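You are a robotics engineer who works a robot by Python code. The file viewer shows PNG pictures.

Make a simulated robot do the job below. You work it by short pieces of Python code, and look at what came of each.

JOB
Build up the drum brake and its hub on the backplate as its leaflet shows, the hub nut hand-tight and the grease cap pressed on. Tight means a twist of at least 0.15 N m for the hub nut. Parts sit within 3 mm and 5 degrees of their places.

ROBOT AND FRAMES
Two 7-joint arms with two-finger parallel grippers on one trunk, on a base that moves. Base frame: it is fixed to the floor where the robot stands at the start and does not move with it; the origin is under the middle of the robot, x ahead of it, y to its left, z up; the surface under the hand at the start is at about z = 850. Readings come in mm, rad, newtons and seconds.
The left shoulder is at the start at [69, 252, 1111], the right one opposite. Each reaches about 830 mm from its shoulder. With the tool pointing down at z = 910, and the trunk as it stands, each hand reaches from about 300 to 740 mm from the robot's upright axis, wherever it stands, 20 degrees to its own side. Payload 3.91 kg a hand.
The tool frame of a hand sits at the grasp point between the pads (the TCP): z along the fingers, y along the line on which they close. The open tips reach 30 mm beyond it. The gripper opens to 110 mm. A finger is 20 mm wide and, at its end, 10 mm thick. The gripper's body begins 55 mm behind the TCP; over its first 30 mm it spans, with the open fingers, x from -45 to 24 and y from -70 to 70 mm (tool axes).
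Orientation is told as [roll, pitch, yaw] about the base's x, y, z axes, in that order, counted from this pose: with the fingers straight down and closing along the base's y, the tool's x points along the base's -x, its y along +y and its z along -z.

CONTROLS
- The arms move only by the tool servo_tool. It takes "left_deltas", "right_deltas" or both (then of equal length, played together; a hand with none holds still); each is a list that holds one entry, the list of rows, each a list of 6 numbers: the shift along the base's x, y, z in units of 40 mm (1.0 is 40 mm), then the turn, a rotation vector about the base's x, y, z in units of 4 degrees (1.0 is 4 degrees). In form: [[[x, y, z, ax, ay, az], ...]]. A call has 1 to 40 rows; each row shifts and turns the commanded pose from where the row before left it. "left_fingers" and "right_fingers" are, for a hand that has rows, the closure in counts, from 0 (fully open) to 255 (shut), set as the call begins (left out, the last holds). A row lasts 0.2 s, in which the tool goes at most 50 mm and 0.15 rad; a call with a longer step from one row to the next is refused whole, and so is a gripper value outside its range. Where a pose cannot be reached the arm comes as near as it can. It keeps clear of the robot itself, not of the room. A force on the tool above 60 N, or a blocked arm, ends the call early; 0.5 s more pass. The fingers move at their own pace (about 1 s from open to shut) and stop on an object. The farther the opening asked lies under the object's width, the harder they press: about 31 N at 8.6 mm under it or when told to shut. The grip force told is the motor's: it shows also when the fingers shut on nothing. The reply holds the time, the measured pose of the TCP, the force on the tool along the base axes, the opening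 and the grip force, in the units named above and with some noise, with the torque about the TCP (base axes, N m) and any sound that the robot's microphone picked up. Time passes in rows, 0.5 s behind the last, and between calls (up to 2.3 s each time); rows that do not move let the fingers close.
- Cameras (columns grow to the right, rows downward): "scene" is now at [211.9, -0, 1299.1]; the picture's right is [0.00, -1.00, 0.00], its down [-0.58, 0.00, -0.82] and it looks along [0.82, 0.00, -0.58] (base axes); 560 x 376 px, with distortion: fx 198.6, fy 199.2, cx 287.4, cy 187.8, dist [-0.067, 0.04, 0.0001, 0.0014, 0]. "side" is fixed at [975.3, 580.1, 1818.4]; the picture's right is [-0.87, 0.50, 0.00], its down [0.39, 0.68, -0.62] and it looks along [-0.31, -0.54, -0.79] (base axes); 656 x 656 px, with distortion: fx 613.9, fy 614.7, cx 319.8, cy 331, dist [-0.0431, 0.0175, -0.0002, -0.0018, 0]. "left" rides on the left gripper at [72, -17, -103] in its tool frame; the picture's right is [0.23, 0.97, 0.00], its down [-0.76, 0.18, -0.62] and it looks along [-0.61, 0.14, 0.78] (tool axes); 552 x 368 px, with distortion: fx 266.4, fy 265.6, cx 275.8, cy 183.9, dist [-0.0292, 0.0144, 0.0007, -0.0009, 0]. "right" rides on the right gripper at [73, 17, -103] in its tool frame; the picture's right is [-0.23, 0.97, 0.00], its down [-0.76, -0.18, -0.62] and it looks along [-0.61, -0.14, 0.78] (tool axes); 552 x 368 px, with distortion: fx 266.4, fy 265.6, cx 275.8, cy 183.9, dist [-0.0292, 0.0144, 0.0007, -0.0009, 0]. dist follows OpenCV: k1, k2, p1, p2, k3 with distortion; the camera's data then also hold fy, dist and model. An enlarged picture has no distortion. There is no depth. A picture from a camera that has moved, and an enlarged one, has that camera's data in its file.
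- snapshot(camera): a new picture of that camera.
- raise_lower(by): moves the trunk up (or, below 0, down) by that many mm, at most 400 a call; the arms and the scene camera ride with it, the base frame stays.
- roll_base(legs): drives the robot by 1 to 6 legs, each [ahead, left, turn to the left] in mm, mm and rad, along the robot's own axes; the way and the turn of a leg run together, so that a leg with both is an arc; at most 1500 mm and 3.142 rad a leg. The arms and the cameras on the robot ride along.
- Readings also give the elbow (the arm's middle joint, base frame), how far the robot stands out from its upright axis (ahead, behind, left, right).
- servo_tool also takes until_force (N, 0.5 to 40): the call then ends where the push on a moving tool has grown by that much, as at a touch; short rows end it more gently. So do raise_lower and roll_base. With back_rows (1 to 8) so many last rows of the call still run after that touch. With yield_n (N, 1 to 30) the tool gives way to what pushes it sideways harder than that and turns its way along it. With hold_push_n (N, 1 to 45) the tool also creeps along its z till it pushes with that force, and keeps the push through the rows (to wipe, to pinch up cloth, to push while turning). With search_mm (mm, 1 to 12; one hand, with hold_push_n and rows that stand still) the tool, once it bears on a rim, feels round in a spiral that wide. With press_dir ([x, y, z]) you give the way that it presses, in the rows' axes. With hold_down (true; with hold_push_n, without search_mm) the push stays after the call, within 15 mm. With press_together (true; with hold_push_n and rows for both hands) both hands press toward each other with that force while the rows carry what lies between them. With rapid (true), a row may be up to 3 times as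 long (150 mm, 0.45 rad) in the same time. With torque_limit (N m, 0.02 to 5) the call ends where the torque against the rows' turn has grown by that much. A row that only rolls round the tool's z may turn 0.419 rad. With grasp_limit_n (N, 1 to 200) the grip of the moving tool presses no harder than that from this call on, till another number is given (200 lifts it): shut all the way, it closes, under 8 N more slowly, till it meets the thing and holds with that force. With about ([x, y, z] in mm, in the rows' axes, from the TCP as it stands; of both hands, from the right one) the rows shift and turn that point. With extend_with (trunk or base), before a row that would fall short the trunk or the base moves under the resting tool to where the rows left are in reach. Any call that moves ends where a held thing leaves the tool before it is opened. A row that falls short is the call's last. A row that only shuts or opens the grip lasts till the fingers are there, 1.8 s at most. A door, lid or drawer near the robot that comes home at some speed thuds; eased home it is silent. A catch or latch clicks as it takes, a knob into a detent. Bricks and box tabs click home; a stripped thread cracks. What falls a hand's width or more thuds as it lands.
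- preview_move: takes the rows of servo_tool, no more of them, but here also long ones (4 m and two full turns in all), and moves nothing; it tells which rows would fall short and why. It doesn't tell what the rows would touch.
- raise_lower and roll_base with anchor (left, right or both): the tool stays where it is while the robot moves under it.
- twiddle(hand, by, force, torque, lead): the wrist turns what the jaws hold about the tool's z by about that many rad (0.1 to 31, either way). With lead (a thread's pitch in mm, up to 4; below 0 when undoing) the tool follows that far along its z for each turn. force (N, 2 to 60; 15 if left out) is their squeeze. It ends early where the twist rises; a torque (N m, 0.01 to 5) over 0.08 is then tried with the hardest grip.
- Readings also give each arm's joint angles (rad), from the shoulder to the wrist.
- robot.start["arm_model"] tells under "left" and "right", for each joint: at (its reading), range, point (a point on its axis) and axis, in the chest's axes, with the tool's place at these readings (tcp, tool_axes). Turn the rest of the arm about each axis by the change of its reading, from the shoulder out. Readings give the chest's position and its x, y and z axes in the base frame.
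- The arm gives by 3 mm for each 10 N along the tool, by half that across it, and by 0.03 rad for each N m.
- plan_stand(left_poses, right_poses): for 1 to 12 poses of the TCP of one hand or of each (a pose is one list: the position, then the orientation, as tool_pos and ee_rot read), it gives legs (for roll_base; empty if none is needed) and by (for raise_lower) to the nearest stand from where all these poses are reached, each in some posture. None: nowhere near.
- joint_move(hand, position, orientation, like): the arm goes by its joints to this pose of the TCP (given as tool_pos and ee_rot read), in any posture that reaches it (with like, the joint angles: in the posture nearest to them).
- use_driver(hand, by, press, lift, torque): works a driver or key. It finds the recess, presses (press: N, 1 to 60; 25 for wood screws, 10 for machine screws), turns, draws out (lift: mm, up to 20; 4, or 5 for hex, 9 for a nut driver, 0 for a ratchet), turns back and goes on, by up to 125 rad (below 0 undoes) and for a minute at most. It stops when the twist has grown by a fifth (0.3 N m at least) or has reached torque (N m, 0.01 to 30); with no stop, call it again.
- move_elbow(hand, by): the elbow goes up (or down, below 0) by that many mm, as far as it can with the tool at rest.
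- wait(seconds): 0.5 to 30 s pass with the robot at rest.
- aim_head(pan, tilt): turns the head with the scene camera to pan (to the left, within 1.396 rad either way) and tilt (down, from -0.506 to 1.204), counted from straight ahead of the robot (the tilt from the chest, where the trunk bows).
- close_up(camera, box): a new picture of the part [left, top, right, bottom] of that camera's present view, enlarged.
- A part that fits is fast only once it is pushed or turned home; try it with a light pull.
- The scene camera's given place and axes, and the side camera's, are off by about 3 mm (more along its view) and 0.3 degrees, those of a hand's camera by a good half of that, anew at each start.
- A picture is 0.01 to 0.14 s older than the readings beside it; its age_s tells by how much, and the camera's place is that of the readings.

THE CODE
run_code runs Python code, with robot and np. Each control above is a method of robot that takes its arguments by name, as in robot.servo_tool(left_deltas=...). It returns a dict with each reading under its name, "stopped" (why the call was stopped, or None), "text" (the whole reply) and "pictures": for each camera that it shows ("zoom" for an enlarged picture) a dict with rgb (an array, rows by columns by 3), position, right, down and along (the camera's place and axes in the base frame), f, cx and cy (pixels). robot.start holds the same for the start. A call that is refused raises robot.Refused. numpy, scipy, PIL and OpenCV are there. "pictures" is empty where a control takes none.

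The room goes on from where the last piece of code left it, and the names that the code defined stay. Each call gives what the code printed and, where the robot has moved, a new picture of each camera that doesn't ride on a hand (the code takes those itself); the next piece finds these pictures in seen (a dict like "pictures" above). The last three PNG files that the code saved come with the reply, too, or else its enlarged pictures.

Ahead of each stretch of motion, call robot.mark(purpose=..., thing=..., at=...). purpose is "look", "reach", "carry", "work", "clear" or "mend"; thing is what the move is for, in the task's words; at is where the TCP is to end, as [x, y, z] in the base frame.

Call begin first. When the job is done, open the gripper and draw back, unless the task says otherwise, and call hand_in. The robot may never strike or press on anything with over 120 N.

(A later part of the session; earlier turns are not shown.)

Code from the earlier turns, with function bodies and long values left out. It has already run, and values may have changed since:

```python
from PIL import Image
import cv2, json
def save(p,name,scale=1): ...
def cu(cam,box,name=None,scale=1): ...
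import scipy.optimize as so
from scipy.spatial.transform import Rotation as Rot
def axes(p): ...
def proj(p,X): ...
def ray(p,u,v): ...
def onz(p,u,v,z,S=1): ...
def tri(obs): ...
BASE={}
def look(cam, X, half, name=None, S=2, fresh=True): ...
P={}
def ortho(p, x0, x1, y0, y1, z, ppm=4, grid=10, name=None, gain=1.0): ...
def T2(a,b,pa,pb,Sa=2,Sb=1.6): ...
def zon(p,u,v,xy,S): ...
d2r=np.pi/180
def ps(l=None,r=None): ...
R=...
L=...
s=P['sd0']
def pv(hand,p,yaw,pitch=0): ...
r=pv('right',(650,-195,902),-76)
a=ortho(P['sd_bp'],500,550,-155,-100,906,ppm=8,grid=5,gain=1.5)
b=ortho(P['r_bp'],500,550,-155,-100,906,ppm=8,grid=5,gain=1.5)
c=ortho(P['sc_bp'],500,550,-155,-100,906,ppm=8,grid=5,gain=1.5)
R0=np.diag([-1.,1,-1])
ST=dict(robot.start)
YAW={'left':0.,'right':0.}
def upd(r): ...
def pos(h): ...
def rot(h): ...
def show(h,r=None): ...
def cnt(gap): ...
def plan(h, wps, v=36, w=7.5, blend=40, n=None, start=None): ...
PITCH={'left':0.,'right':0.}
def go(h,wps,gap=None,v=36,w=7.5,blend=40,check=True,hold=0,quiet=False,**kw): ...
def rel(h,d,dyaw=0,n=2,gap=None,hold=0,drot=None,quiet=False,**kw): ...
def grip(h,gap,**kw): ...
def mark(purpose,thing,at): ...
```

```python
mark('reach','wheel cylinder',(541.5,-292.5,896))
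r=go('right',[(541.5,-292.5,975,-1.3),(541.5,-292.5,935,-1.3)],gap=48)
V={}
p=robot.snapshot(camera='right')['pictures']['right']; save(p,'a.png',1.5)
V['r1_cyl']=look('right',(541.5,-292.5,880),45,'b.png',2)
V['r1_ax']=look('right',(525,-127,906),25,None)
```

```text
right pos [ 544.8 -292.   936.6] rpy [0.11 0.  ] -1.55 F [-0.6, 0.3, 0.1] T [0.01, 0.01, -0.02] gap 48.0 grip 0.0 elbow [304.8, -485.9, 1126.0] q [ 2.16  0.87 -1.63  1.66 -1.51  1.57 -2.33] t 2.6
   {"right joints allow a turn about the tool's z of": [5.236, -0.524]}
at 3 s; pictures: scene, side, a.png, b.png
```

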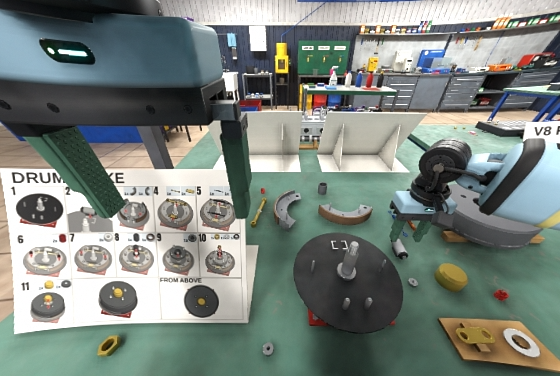

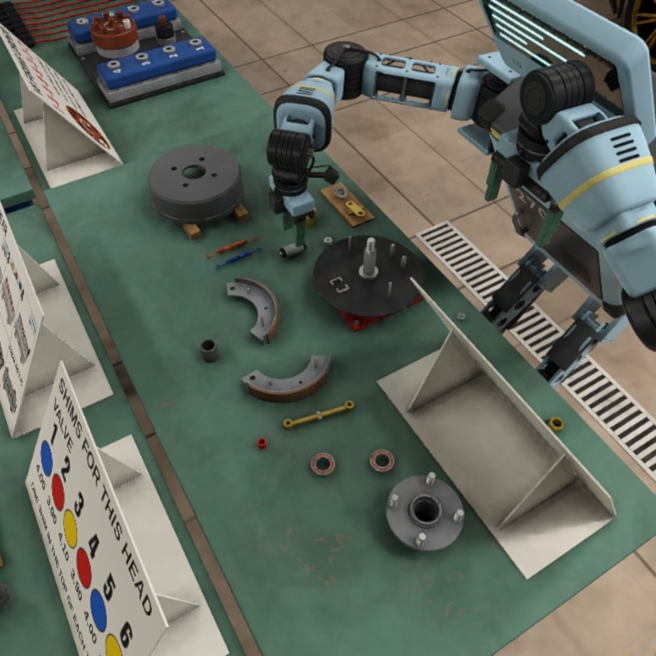

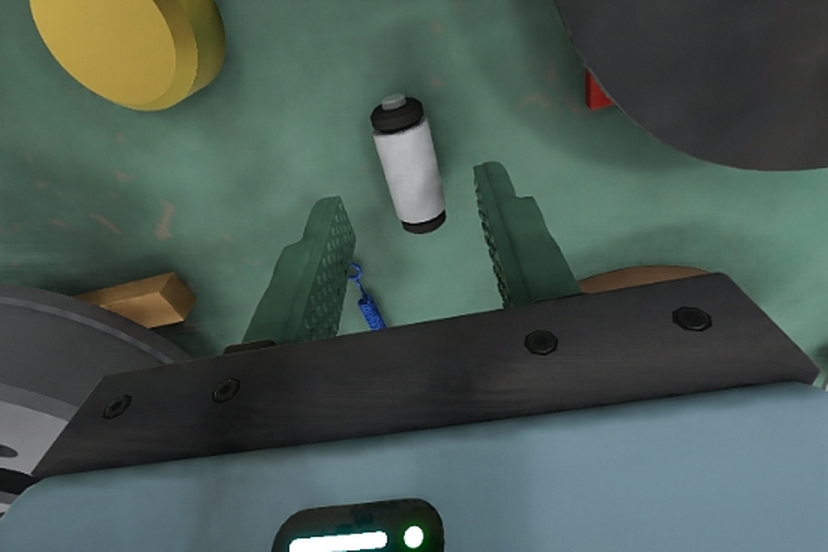

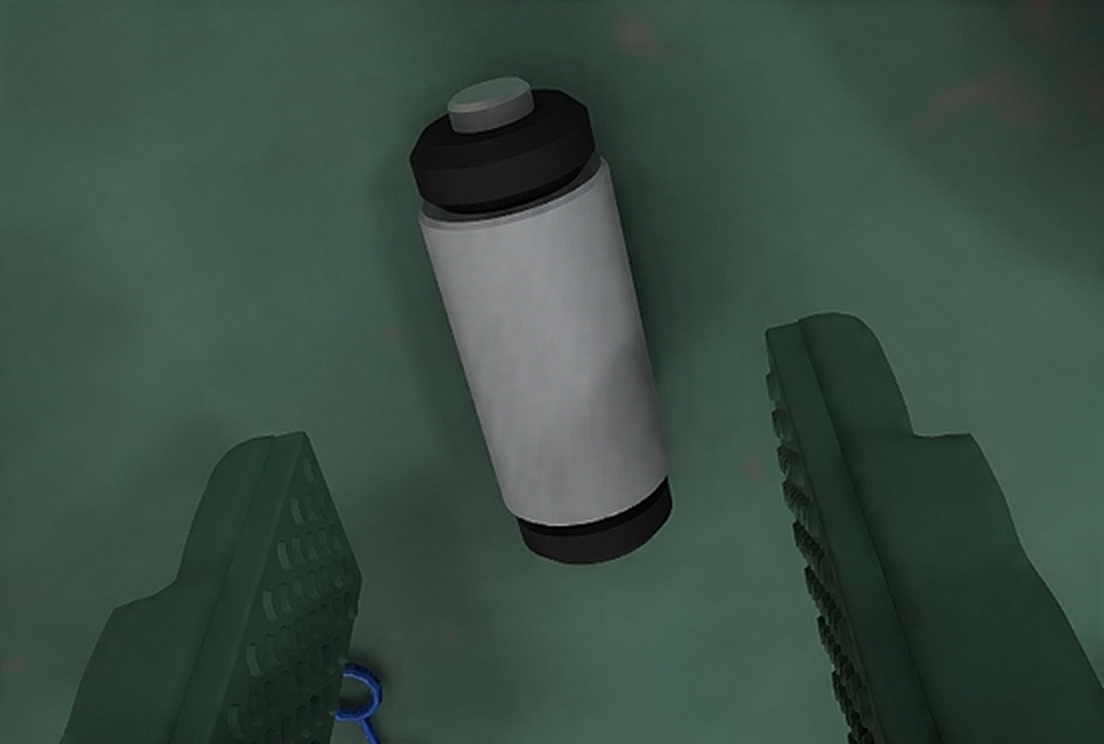

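```python
def toolR(h): return rot(h).as_matrix()@R0
p=V['r1_cyl']; Rt=toolR('right'); t=pos('right')
print('cam in tool',(p['position']-t)@Rt, np.round(axes(p)@Rt,4).tolist())
def intool(p,u,v,zt,S,Rt,t):
    d=ray(p,(u+.5)/S-.5,(v+.5)/S-.5)@Rt; o=(p['position']-t)@Rt; return o+d*(zt-o[2])/d[2]
for uv in [(304,432),(361,577),(766,330)]: print(intool(p,*uv,30,2,Rt,t))
print('piston',tri([(P['r_cyl'],505,187,2),(P['sc_cyl'],525,518,2),(p,489,93,2)]),onz(p,489,93,873.5,2))
for i in range(4):
    r=upd(robot.wait(seconds=0.5)); q=robot.snapshot(camera='right')['pictures']['right']
    print(pos('right'),np.array(ST['right_ee_rot'])/d2r,pos('left'),q['position'],np.round(q['along'],4).tolist(),ST['chest position'],ST['robot x, y, heading'],ST['right_contact_force'])
ortho(p,495,585,-325,-255,873.5,ppm=6,name='a.png');
```

```text
cam in tool [  74.38   17.   -101.97] [[-0.2262, 0.9741, 0.0016], [-0.7638, -0.1764, -0.6209], [-0.6045, -0.1416, 0.7839]]
[ 15.18 -24.86  30.  ]
[ -3.52 -24.69  30.  ]
[15.39 24.27 30.  ]
piston (array([ 509.31, -291.52,  873.46]), array([0.08, 0.12, 0.11])) [ 509.2  -291.54  873.5 ]
[ 544.7 -291.8  936.9] [ 0.11  0.   -1.55] [ 350.9  101.9 1201.7] [ 470.7 -273.  1038.9] [0.6009, -0.1563, -0.7839] [51.3, 0.5, 1116.6] [-0.9, 2.5, -0.007] [0.4, -0.1, -0.7]
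[ 544.7 -291.9  937. ] [ 0.11  0.   -1.55] [ 350.9  101.9 1201.7] [ 470.8 -273.  1039. ] [0.6009, -0.1564, -0.7838] [51.3, 0.5, 1116.6] [-0.9, 2.5, -0.007] [-0.3, -0.5, -0.7]
[ 544.7 -291.9  937. ] [ 0.11  0.   -1.55] [ 350.9  101.9 1201.7] [ 470.8 -273.1 1039. ] [0.6009, -0.1564, -0.7839] [51.3, 0.5, 1116.6] [-0.9, 2.5, -0.007] [-0.6, -0.3, -0.4]
[ 544.7 -291.9  937. ] [ 0.11  0.   -1.55] [ 350.9  101.9 1201.7] [ 470.8 -273.  1038.9] [0.6008, -0.1564, -0.7839] [51.3, 0.5, 1116.6] [-0.9, 2.5, -0.007] [0.0, -0.1, -0.4]
at 5 s; pictures: scene, side, a.png
```

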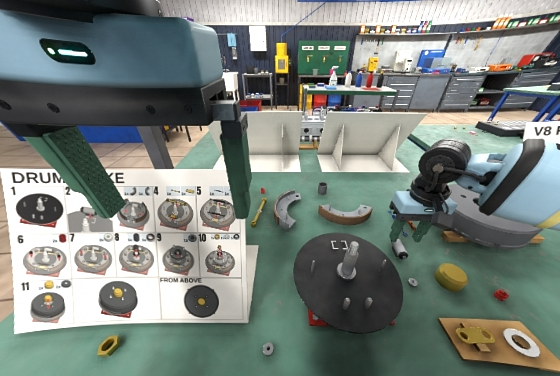

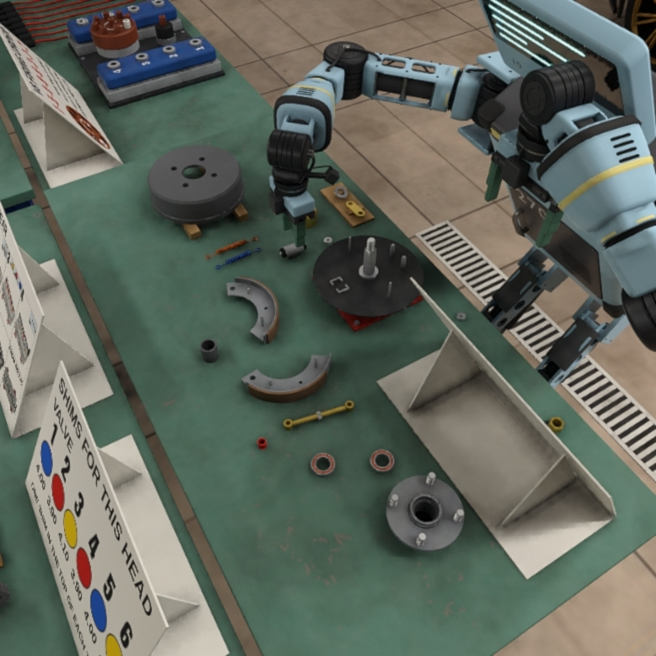

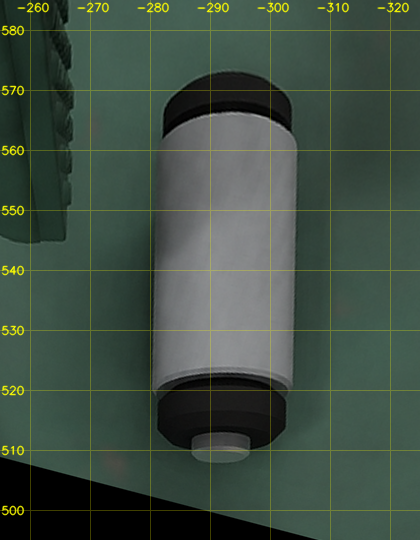

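```python
CT={'right':np.array([73,17,-103.]),'left':np.array([72,-17,-103.])}
def _cm(s):
    al=np.array([-0.6053,-0.141*s,0.7834]); al/=np.linalg.norm(al); ri=np.array([-0.2268*s,0.9739,0]); ri-=al*(ri@al); ri/=np.linalg.norm(ri); return np.array([ri,np.cross(al,ri),al])
CM={'right':_cm(1),'left':_cm(-1)}
TP={}
def tpose(h,p):
    Rt=axes(p).T@CM[h]; return Rt,np.array(p['position'])-Rt@CT[h]
def sense(h):
    BASE[h]=robot.snapshot(camera=h)['pictures'][h]; TP[h]=tpose(h,BASE[h])
    y=rot(h).as_euler('xyz',degrees=True)[2]; YAW[h]+=(y-YAW[h]+180)%360-180
def pos(h): return TP[h][1].copy()
def rot(h): return Rot.from_matrix(TP[h][0]@R0)
def upd(r):
    for k,v in r.items():
        if k!='pictures': ST[k]=v
    for h in YAW: sense(h)
    return r
def show(h,r=None):
    print(h,'pos',pos(h),'rp',rot(h).as_euler('xyz',degrees=True)[:2],'yaw %.2f'%YAW[h],'(read',ST[h+'_tool_pos'],') F',ST[h+'_contact_force'],'T',ST[h+'_wrist_torque'],'gap',ST[h+'_finger_gap'],'grip',ST[h+'_gripper_force'],'elbow',ST[h+'_elbow'],'q7 %.2f'%ST[h+'_joint angles'][6])
    if r is not None:
        if r.get('stopped'): print('  STOPPED:',r['stopped'])
        ex={k:v for k,v in r.items() if k not in robot.start and k!='pictures' and 'joints allow' not in k}
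        if ex: print('  ',ex)
for h in YAW: sense(h); show(h)
r=go('right',[(544.5,-292.2,896.5,-1.3)],v=15)
V['r2_cyl']=look('right',(541.5,-292.5,876),45,'a.png',2); TP2=TP['right']
r=grip('right',0,grasp_limit_n=25)
V['r3_cyl']=look('right',(541.5,-292.5,876),45,'b.png',2); TP3=TP['right']
```

```text
left pos [ 351.69  102.39 1200.45] rp [-0.12 -0.07] yaw 0.08 (read [350.9, 101.9, 1201.7] ) F [-1.0, -0.7, 0.7] T [0.02, 0.01, -0.04] gap 110.2 grip 0.0 elbow [351.7, 371.4, 1243.8] q7 -1.48
right pos [ 543.25 -291.86  935.84] rp [0.03 0.04] yaw -1.51 (read [544.7, -291.9, 937.0] ) F [0.0, -0.1, -0.4] T [-0.02, 0.03, 0.04] gap 48.0 grip 0.0 elbow [304.8, -485.9, 1126.0] q7 -2.33
right pos [ 544.96 -293.18  897.35] rp [ 0.02 -0.04] yaw -1.03 (read [543.6, -291.5, 895.9] ) F [0.9, 0.5, -0.7] T [0.03, 0.03, 0.02] gap 48.0 grip 0.0 elbow [307.3, -486.1, 1110.0] q7 -2.34
right pos [ 543.4  -293.58  896.97] rp [-0.09  0.04] yaw -1.04 (read [543.6, -291.6, 896.4] ) F [0.9, -0.2, -0.4] T [0.01, -0.05, -0.01] gap 23.7 grip 22.6 elbow [307.3, -486.1, 1110.0] q7 -2.34
   {'left_mean force': [-0.02, 0.06, -0.06], 'right_mean force': [-0.05, -0.08, 0.01]}
at 7 s; pictures: scene, side, a.png, b.png
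```

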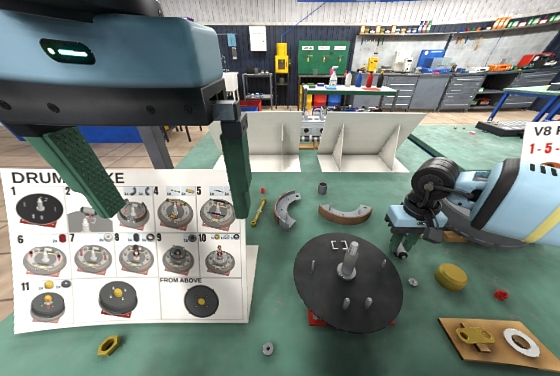

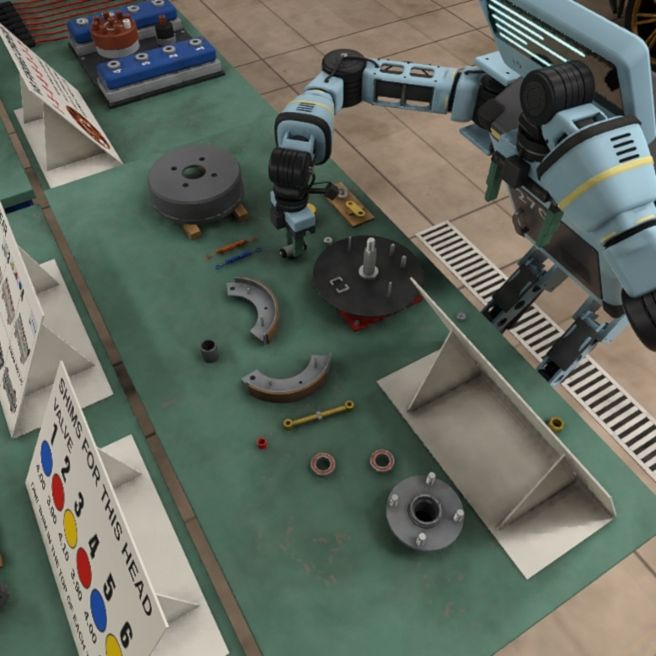

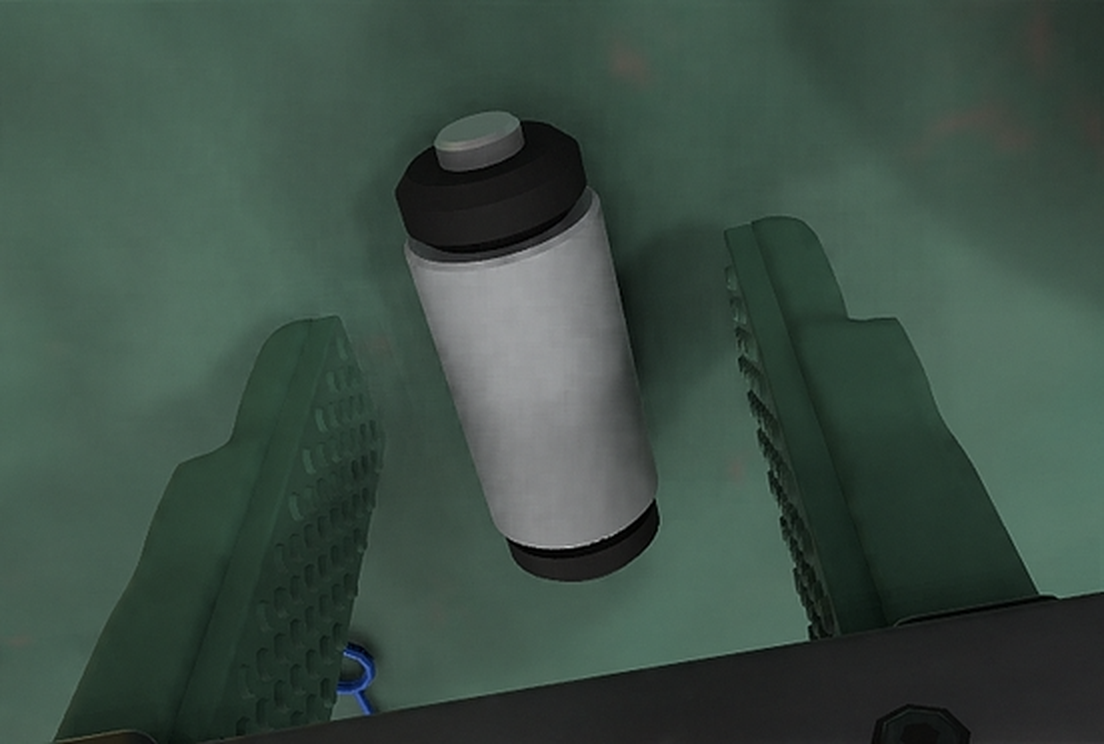

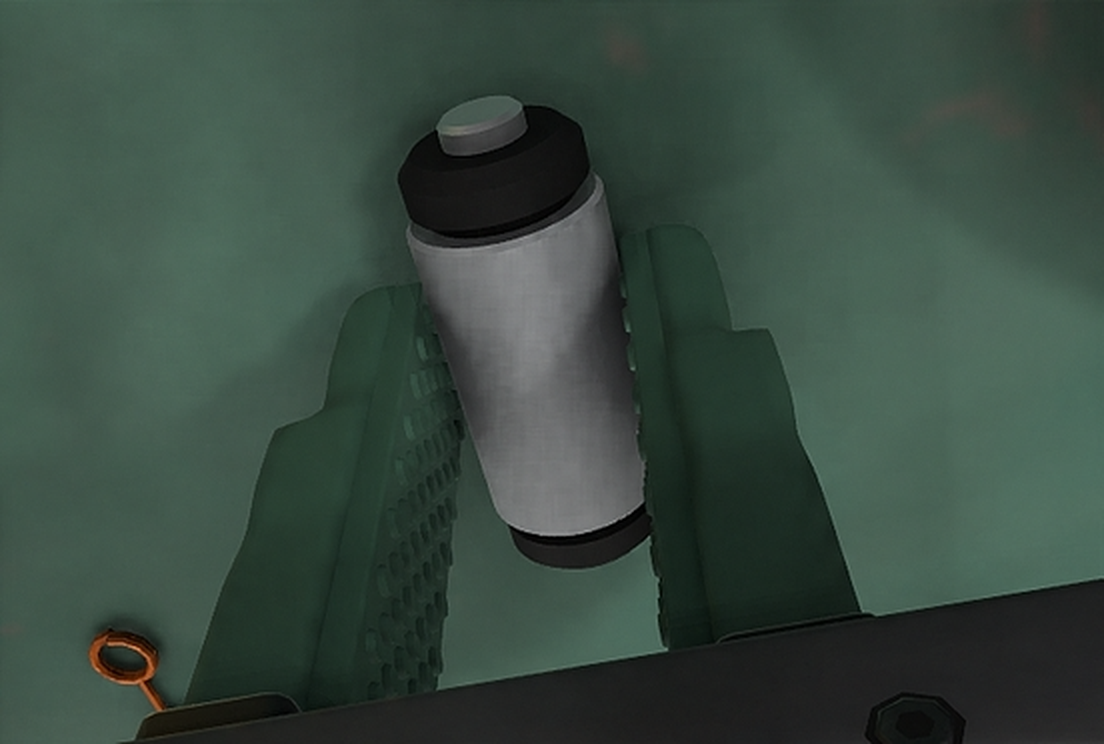

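```python
def camray(p,u,v,S=2): return np.array([((u+.5)/S-.5-p['cx'])/p['f'],((v+.5)/S-.5-p['cy'])/p['f']])
a,b=V['r2_cyl'],V['r3_cyl']
print(a['f'],a['cx'],a['cy'],b['f'],b['cx'],b['cy'])
print('piston dir',camray(a,478,130),camray(b,481,115),'screw',camray(a,921,738),camray(b,915,722),'spot',camray(a,628,66),camray(b,623,49))
for p,uv in [(V['r1_cyl'],(489,93)),(a,(478,130)),(b,(481,115))]: print(onz(p,*uv,873.5,2))
for p,uv in [(P['r_cyl'],(640,113)),(V['r1_cyl'],(637,39)),(a,(628,66)),(b,(623,49))]: print('spot',onz(p,*uv,851.5,2))
def it(h,p,u,v,zt,S=2):
    Rt,t=tpose(h,p); return intool(p,u,v,zt,S,Rt,t)
for zt in (26,30,34):
    print(zt,'step corners gap48',it('right',a,176,465,zt-20),it('right',a,896,319,zt-20),' gap23.7',it('right',b,272,432,zt-20),it('right',b,769,329,zt-20))
    print('   tips',it('right',a,337,317,zt),it('right',a,724,230,zt),it('right',a,385,440,zt),it('right',b,622,236,zt),'gap110',it('right',P['r_bp'],797,461,zt),it('right',P['r_bp'],798,648,zt))
```

```text
574.9 276.1 273.9 577.4 272.8 267.6
piston dir [-0.06 -0.36] [-0.06 -0.36] screw [0.32 0.16] [0.32 0.16] spot [ 0.07 -0.42] [ 0.07 -0.42]
[ 509.2  -291.54  873.5 ]
[ 511.3  -293.11  873.5 ]
[ 509.8  -292.44  873.5 ]
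spot [ 512.66 -274.62  851.5 ]
spot [ 512.87 -274.22  851.5 ]
spot [ 515.08 -276.01  851.5 ]
spot [ 513.11 -276.28  851.5 ]
26 step corners gap48 [ 10.41 -41.84   6.  ] [10.43 39.25  6.  ]  gap23.7 [ 10.27 -29.27   6.  ] [10.56 26.6   6.  ]
   tips [ 14.88 -23.89  26.  ] [15.23 24.19 26.  ] [ -3.66 -23.8   26.  ] [15.35 12.78 26.  ] gap110 [15.04 54.24 26.  ] [-4.32 54.37 26.  ]
30 step corners gap48 [  8.11 -44.    10.  ] [ 8.13 40.07 10.  ]  gap23.7 [  7.97 -30.96  10.  ] [ 8.27 26.95 10.  ]
   tips [ 13.08 -25.16  30.  ] [13.44 24.42 30.  ] [ -6.04 -25.07  30.  ] [13.56 12.65 30.  ] gap110 [13.24 55.4  30.  ] [-6.72 55.53 30.  ]
34 step corners gap48 [  5.81 -46.16  14.  ] [ 5.84 40.88 14.  ]  gap23.7 [  5.67 -32.66  14.  ] [ 5.97 27.3  14.  ]
   tips [ 11.28 -26.43  34.  ] [11.65 24.64 34.  ] [ -8.42 -26.33  34.  ] [11.77 12.52 34.  ] gap110 [11.45 56.55 34.  ] [-9.12 56.69 34.  ]
at 7 s; pictures: none, as the robot has not moved
```

```python
mark('carry','wheel cylinder',(527,-128.6,947))
r=go('right',[(544,-292,975,-8),(527,-128.6,985,-90),(527,-128.6,960,-90)],v=30)
save(BASE['right'],'a.png',1.5)
V['r4_br']=look('right',(527,-127,915),45,'b.png',2)
V['s4']=look('side',(527,-127,925),45,'c.png',1)
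```

```text
right pos [ 527.85 -126.79  960.42] rp [-0.04 -0.24] yaw -90.14 (read [527.3, -127.7, 959.9] ) F [0.1, -0.6, -1.5] T [0.02, -0.04, 0.02] gap 23.6 grip 22.0 elbow [369.7, -390.4, 1152.5] q7 -0.44
at 11 s; pictures: scene, side, a.png, b.png, c.png
```

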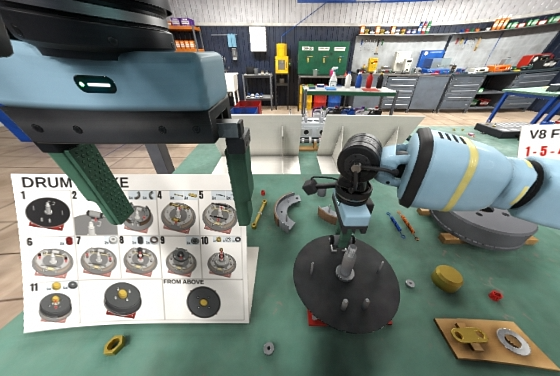

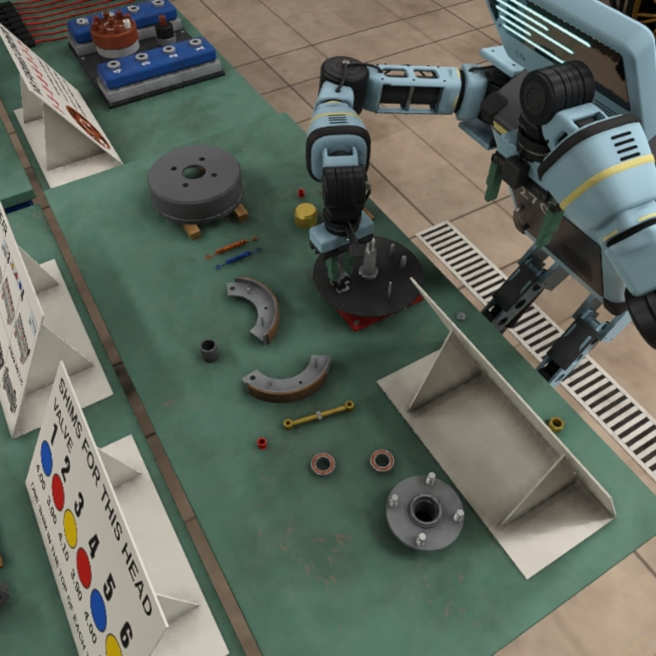

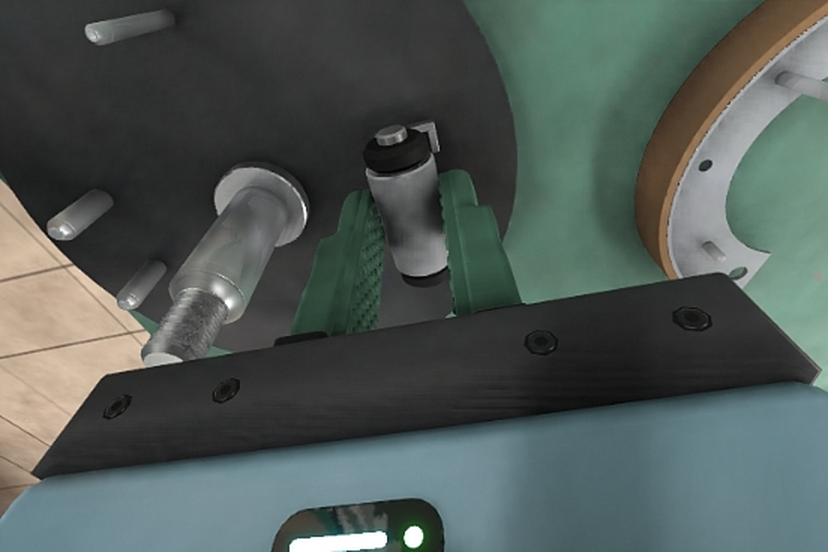

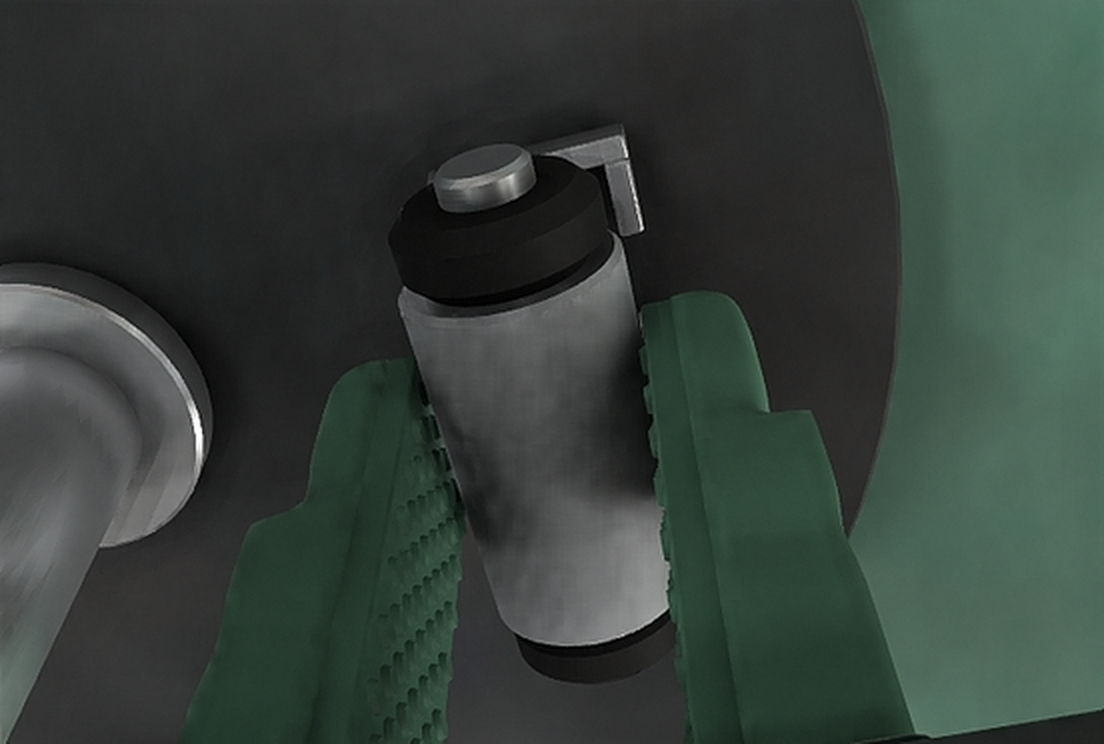

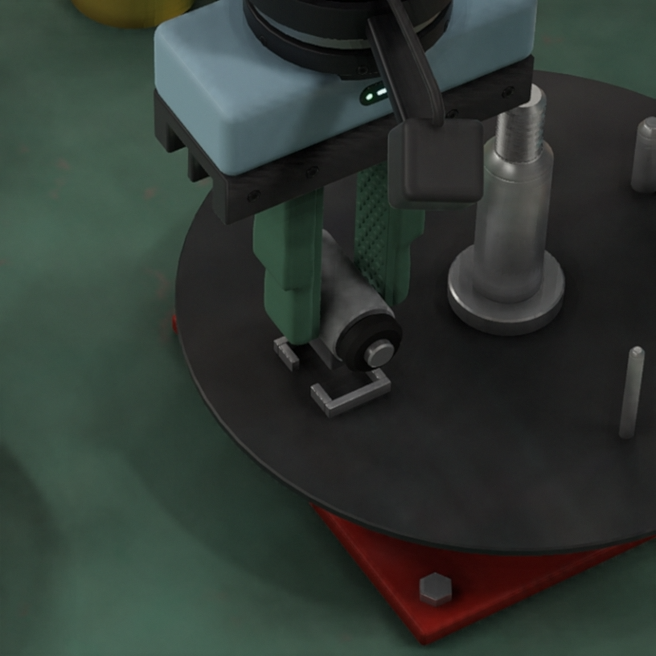

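```python
def zoom6(cam,X):
    b=BASE[cam]; H,W=b['rgb'].shape[:2]; uv=proj(b,X); h=H/12+.5; w=W/12+.5
    u=np.clip(uv[0],w,W-w); v=np.clip(uv[1],h,H-h)
    return cu(cam,[round(max(u-w,0)),round(max(v-h,0)),round(min(u+w,W)),round(min(v+h,H))])
MOS=[]
def tiles(items,half=10,N=300,name='a.png',cols=4,gain=1.3):
    # items: (label,picture,centre,circles); each a top view on the plane of its centre, ticks 1 mm
    ims=[]; ppm=N/(2*half)
    for it_ in items:
        lab,p,X=it_[:3]; circ=it_[3] if len(it_)>3 else []
        im=ortho(p,X[0]-half,X[0]+half+1e-6,X[1]-half,X[1]+half+1e-6,X[2],ppm=ppm,grid=0,gain=gain)[:N,:N].copy()
        c=(N-1)/2
        for k in range(-int(half),int(half)+1):
            q=int(round(c+k*ppm)); L=9 if k%5==0 else 4
            cv2.line(im,(q,0),(q,L),(255,255,0),1); cv2.line(im,(0,q),(L,q),(255,255,0),1)
        cv2.drawMarker(im,(int(round(c)),int(round(c))),(255,0,0),cv2.MARKER_CROSS,9,1)
        for r_ in circ:
            for a in np.arange(0,360,15)*d2r: cv2.circle(im,(int(round((c+r_*ppm*np.cos(a))*16)),int(round((c+r_*ppm*np.sin(a))*16))),12,(255,60,255),-1,cv2.LINE_AA,4)
        cv2.putText(im,lab,(12,N-6),0,.45,(0,255,255),1,cv2.LINE_AA); ims.append(im)
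    while len(ims)%cols and len(ims)>cols: ims.append(np.zeros_like(ims[0]))
    Image.fromarray(np.vstack([np.hstack(ims[i:i+cols]) for i in range(0,len(ims),cols)])).save(name)
def fitc(p,X,rs,span=3,step=.125,sign=0,arc=None):
    # centre, on the plane of X, of concentric circles of radii rs (strongest radial edges)
    X=np.array(X,float); ppm=1/step; half=max(rs)+span+2
    im=ortho(p,X[0]-half,X[0]+half,X[1]-half,X[1]+half,X[2],ppm=ppm,grid=0).astype(np.float32)
    im=np.sqrt(im+4); im=cv2.GaussianBlur(im,(0,0),1.3)
    gr=np.gradient(im,axis=0); gc=np.gradient(im,axis=1)
    n=int(span*ppm); c0=half*ppm-.5; S_=np.zeros((2*n+1,2*n+1))
    rr,cc=np.meshgrid(np.arange(-n,n+1),np.arange(-n,n+1),indexing='ij')
    angs=np.arange(0,360,6) if arc is None else np.array(arc)
    for j,r_ in enumerate(rs):
        sg=sign[j] if hasattr(sign,'__len__') else sign
        for a in angs*d2r:
            dr,dc=-np.cos(a),-np.sin(a); g=gr*dr+gc*dc
            g=np.sqrt((g*g).sum(-1)) if sg==0 else np.maximum(sg*g.mean(-1),0)
            M=np.float32([[1,0,c0+r_*ppm*dc-n],[0,1,c0+r_*ppm*dr-n]])
            S_+=np.sqrt(cv2.warpAffine(g.astype(np.float32),M,(2*n+1,2*n+1),flags=cv2.INTER_LINEAR|cv2.WARP_INVERSE_MAP))
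    i,j=np.unravel_index(S_.argmax(),S_.shape)
    return X+np.array([-(i-n)*step,-(j-n)*step,0]),S_.max()/len(angs)/len(rs)
AX=np.array([455.1,-127.4,902.]); BPY=0.5
BPM={'axle':(0,0,94),'pinL':(0,74,41.3),'pinR':(0,-74,41.3),'ancL':(-71.6,20,29.7),'ancR':(-71.6,-20,29.7),'brk':(70,0,4.5)}
def bp(k,ax=None):
    v=np.array(BPM[k] if isinstance(k,str) else k,float); return (AX if ax is None else ax)+Rot.from_euler('z',BPY,degrees=True).apply(v)
Z={k:zoom6('right',bp(k)) for k in ['pinL','ancL','ancR','brk']}
Z['fl']=look('right',bp((0,0,8)),30,fresh=False)
tiles([(k,Z[k],bp(k)) for k in ['pinL','ancL','ancR']]+[('brk far-left',Z['brk'],bp((82,18,4.5)))]+[(k,P['r_bp'],bp(k)) for k in ['pinL','ancL','ancR','axle']],half=10)
```

```text
at 11 s; pictures: a.png
```

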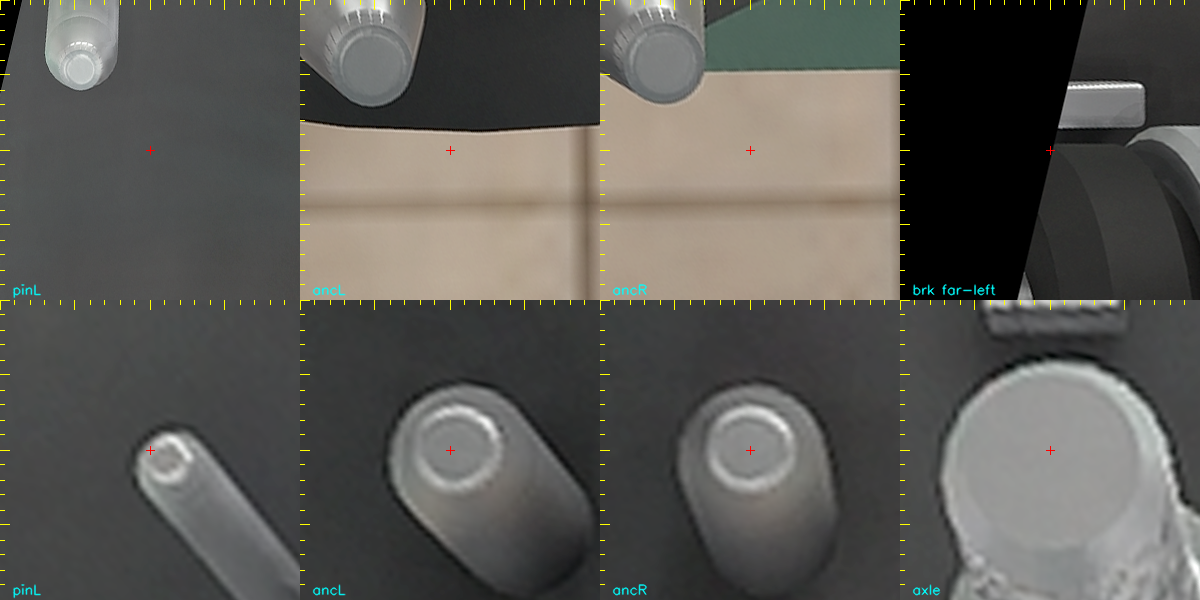

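```python
def solve_rigid(obs,ax0,yaw0,zprior=None,yawprior=None):
    # obs: (picture, seen point on its plane, model point): place of the model in the pictures' frame
    def res(q):
        Rz=Rot.from_euler('z',q[3],degrees=True); out=[]
        for p,Xs,m in obs:
            o=np.array(p['position']); d=np.array(Xs)-o; d/=np.linalg.norm(d); w=q[:3]+Rz.apply(m)-o; out+=list(w-d*(w@d))
        if zprior: out.append((q[2]-ax0[2])*zprior)
        if yawprior: out.append((q[3]-yaw0)*yawprior)
        return out
    s=so.least_squares(res,np.r_[ax0,yaw0]); e=np.linalg.norm(np.array(s.fun[:3*len(obs)]).reshape(-1,3),axis=1)
    return s.x,e
def tpt(X,u,v,half=10,N=300): return np.array(X,float)+np.array([((N-1)/2-v%N),((N-1)/2-u%N),0])*2*half/N
obs=[(Z['pinL'],tpt(bp('pinL'),80,69),BPM['pinL']),(Z['ancL'],tpt(bp('ancL'),373,62),BPM['ancL']),(Z['ancR'],tpt(bp('ancR'),666,61),BPM['ancR']),
 (Z['brk'],tpt(bp((82,18,4.5)),1144,84),(82,6,4.5)),(V['r4_br'],onz(V['r4_br'],626,136,906.5,2),(82,18,4.5))]
q,e=solve_rigid(obs,AX,BPY); print(q,e)
p=V['r4_br']; Rt,t=tpose('right',p)
pis=intool(p,483,165,23.2,2,Rt,t); print('piston in tool',pis,'before lift',it('right',V['r3_cyl'],481,115,23.2))
cen=t+Rt@(pis+[-32,0,0]); seat=q[:3]+Rot.from_euler('z',q[3],degrees=True).apply([70,0,0])
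print('cyl centre',cen,'seat',seat,'offset',seat-cen)
zc=cen[2]
a=ortho(p,cen[0]-25,cen[0]+25,cen[1]-40,cen[1]+40,zc,ppm=8,grid=5); Image.fromarray(a).save('a.png')
V['s4b']=zoom6('side',(527,-127,915)) if 0 else cu('side',[300,245,380,325],'b.png',1.5)
```

```text
[ 459.51 -122.59  900.66    0.62] [0.18 0.09 0.1  0.24 0.19]
piston in tool [33.79  0.57 23.2 ] before lift [33.69  0.61 23.2 ]
cyl centre [ 528.41 -125.1   937.21] seat [ 529.51 -121.83  900.66] offset [  1.1    3.27 -36.55]
at 11 s; pictures: a.png, b.png
```

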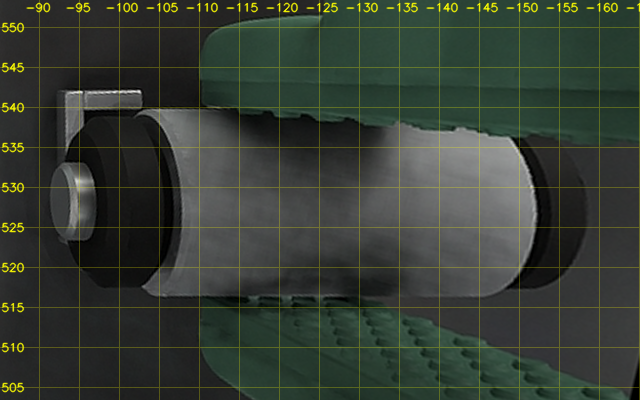

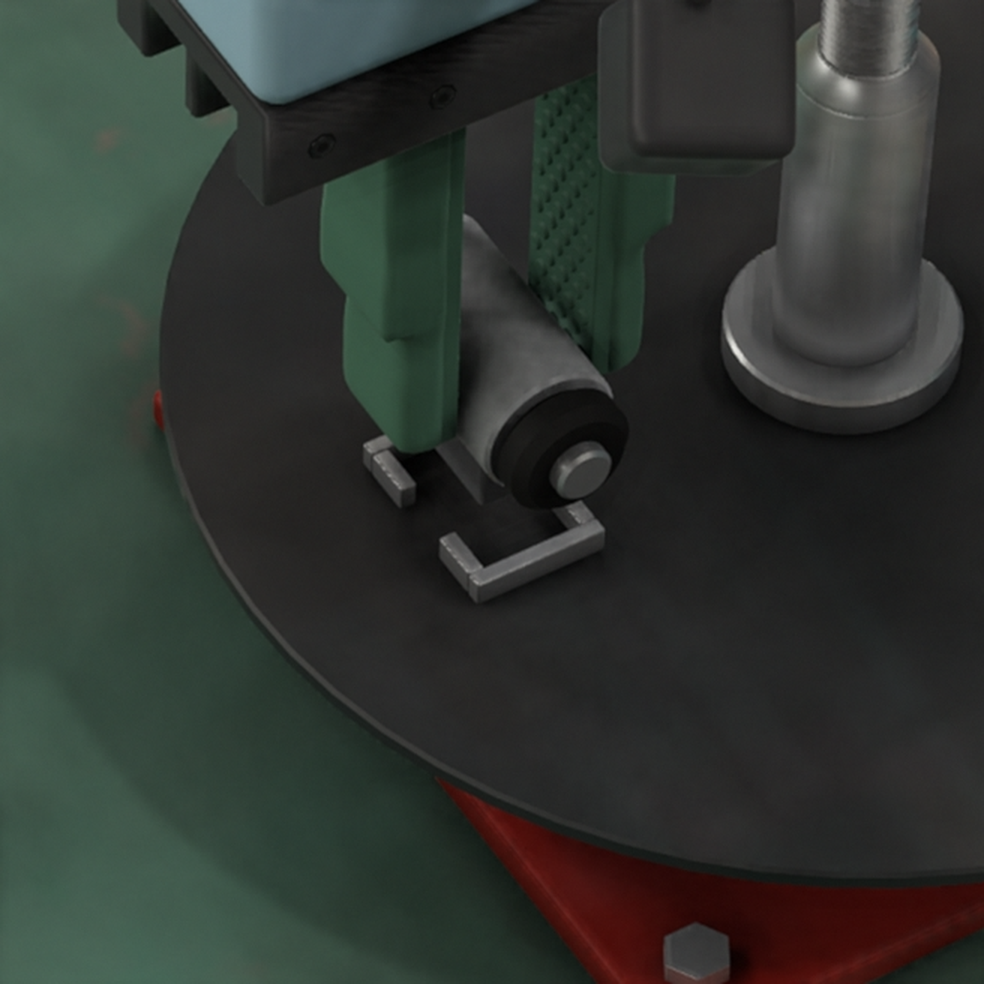

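```python
s=V['s4b']; a=onz(s,583,470,938.55,1.5); b=onz(s,477,584,906.5,1.5); print(a-b)
off=np.array([-12,14])-(a-b)[:2]; print('side offset',off)
if np.linalg.norm(off-[1.25,3.2])<1.5:
    d=(off+np.array([1.25,3.2]))/2
    r=rel('right',[d[0],d[1],-6],dyaw=.6,n=3)
    r=rel('right',[0,0,-13],n=6,until_force=5)
    look('right',(529,-125,915),45,'a.png',1.5); cu('side',[300,245,380,325],'b.png',1.2)
```

```text
[-11.57  11.83  32.05]
side offset [-0.43  2.17]
at 11 s; pictures: none, as the robot has not moved
```

```python
r=rel('right',[0.9,3.0,-6],dyaw=.6,n=3)
r=rel('right',[0,0,-13],n=6,until_force=5)
look('right',(529,-125,915),45,'a.png',1.5); V['s5']=cu('side',[300,245,380,325],'b.png',1.2)
```

```text
right pos [ 527.82 -124.15  952.64] rp [-0.11 -0.24] yaw -89.60 (read [528.8, -122.9, 953.5] ) F [0.1, 0.7, -1.3] T [-0.03, -0.01, -0.06] gap 23.6 grip 21.8 elbow [369.9, -387.9, 1149.3] q7 -0.45
right pos [ 527.67 -124.18  947.29] rp [ 0.14 -0.03] yaw -89.52 (read [528.2, -122.9, 946.7] ) F [0.4, 0.7, -2.9] T [0.01, 0.02, 0.01] gap 23.6 grip 22.5 elbow [371.5, -388.5, 1145.9] q7 -0.45
  STOPPED: stopped in row 6 (right hand): the force on the tool changed by as much as was asked; the commanded pose now lies on the row's line, as far along as the tool got
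   {'stopped in row 6 (right hand)': "the force on the tool changed by as much as was asked; the commanded pose now lies on the row's line, as far along as the tool got"}
at 13 s; pictures: scene, side, a.png, b.png
```

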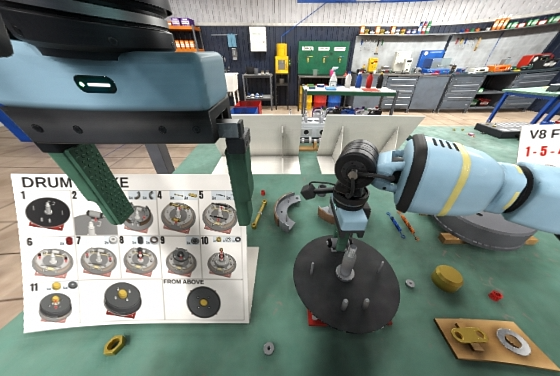

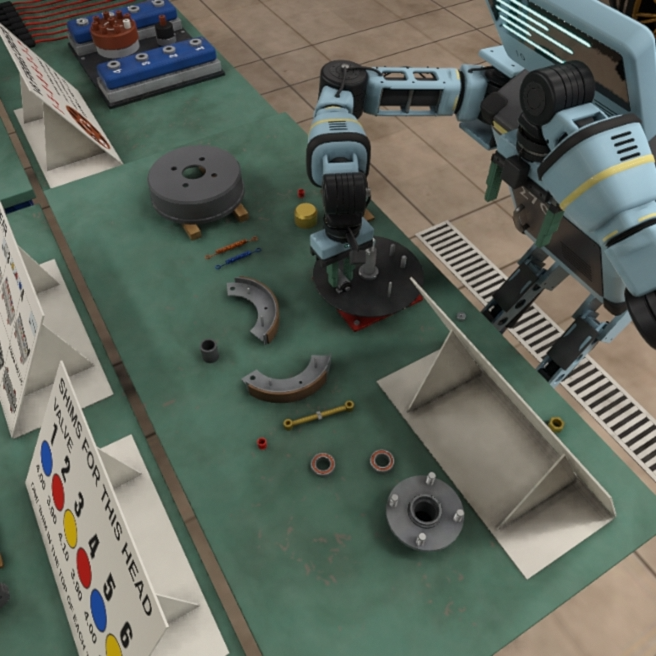

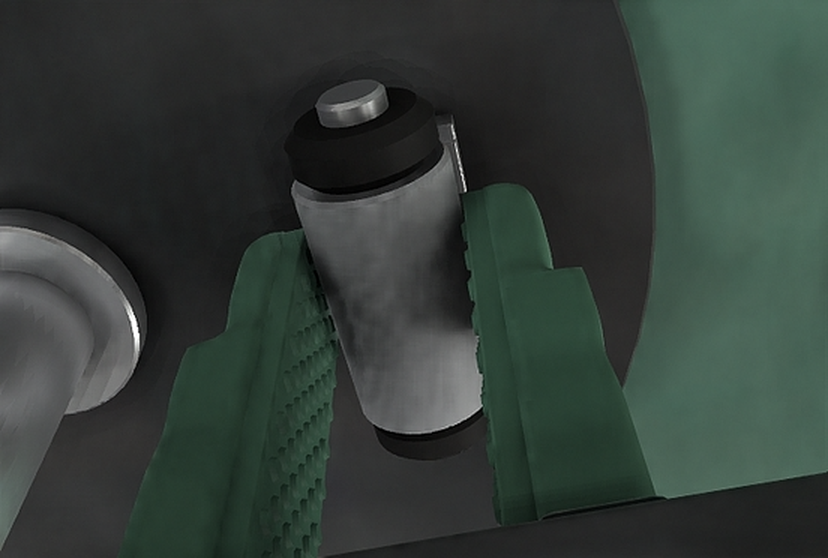

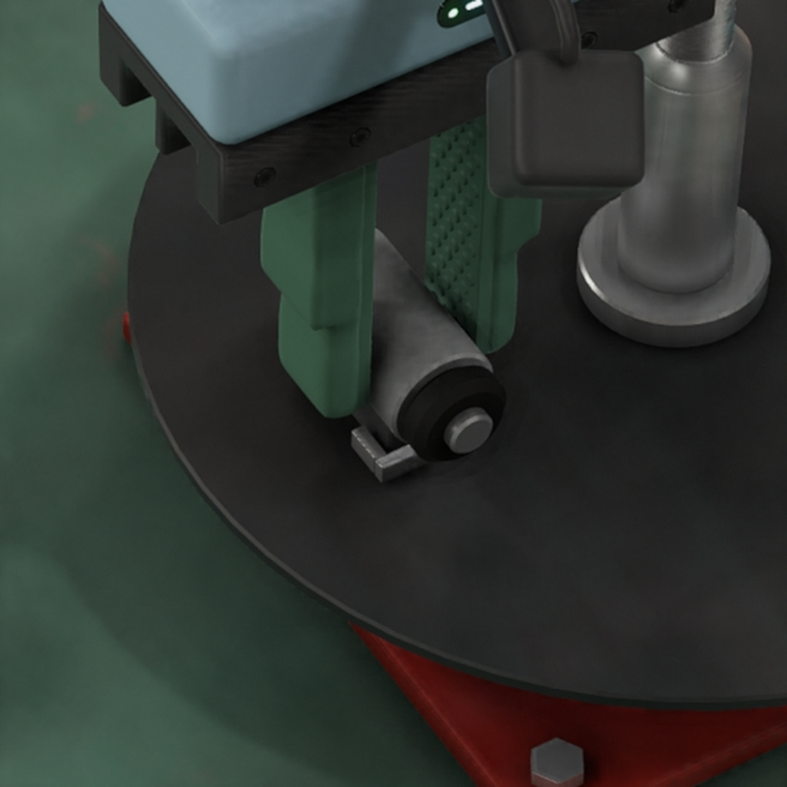

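```python
s=V['s5']; a=onz(s,470,432,923.5,1.2); b=onz(s,382,467,906.5,1.2); print('piston-corner',a-b,'(want -12,14)')
r=upd(robot.wait(seconds=.5)); show('right',r)
SB=dict(anchor=(705.38,-256.34),hold=(669.58,-173.54))
a=ortho(P['sd_sh'],630,740,-290,-90,884,ppm=5.5); b=ortho(P['sc_sh'],630,740,-290,-90,884,ppm=5.5)
Image.fromarray(np.vstack([a,b])).save('a.png')
```

```text
piston-corner [-11.89  13.56  17.  ] (want -12,14)
right pos [ 527.7  -124.19  947.41] rp [ 0.12 -0.03] yaw -89.53 (read [528.3, -122.8, 946.8] ) F [-0.1, 0.2, -1.2] T [0.01, -0.01, -0.03] gap 23.6 grip 22.0 elbow [371.5, -388.5, 1145.9] q7 -0.45
   {'left_mean force': [-0.26, -0.03, 0.26], 'right_mean force': [0.48, -0.01, -2.05]}
at 14 s; pictures: scene, side, a.png
```

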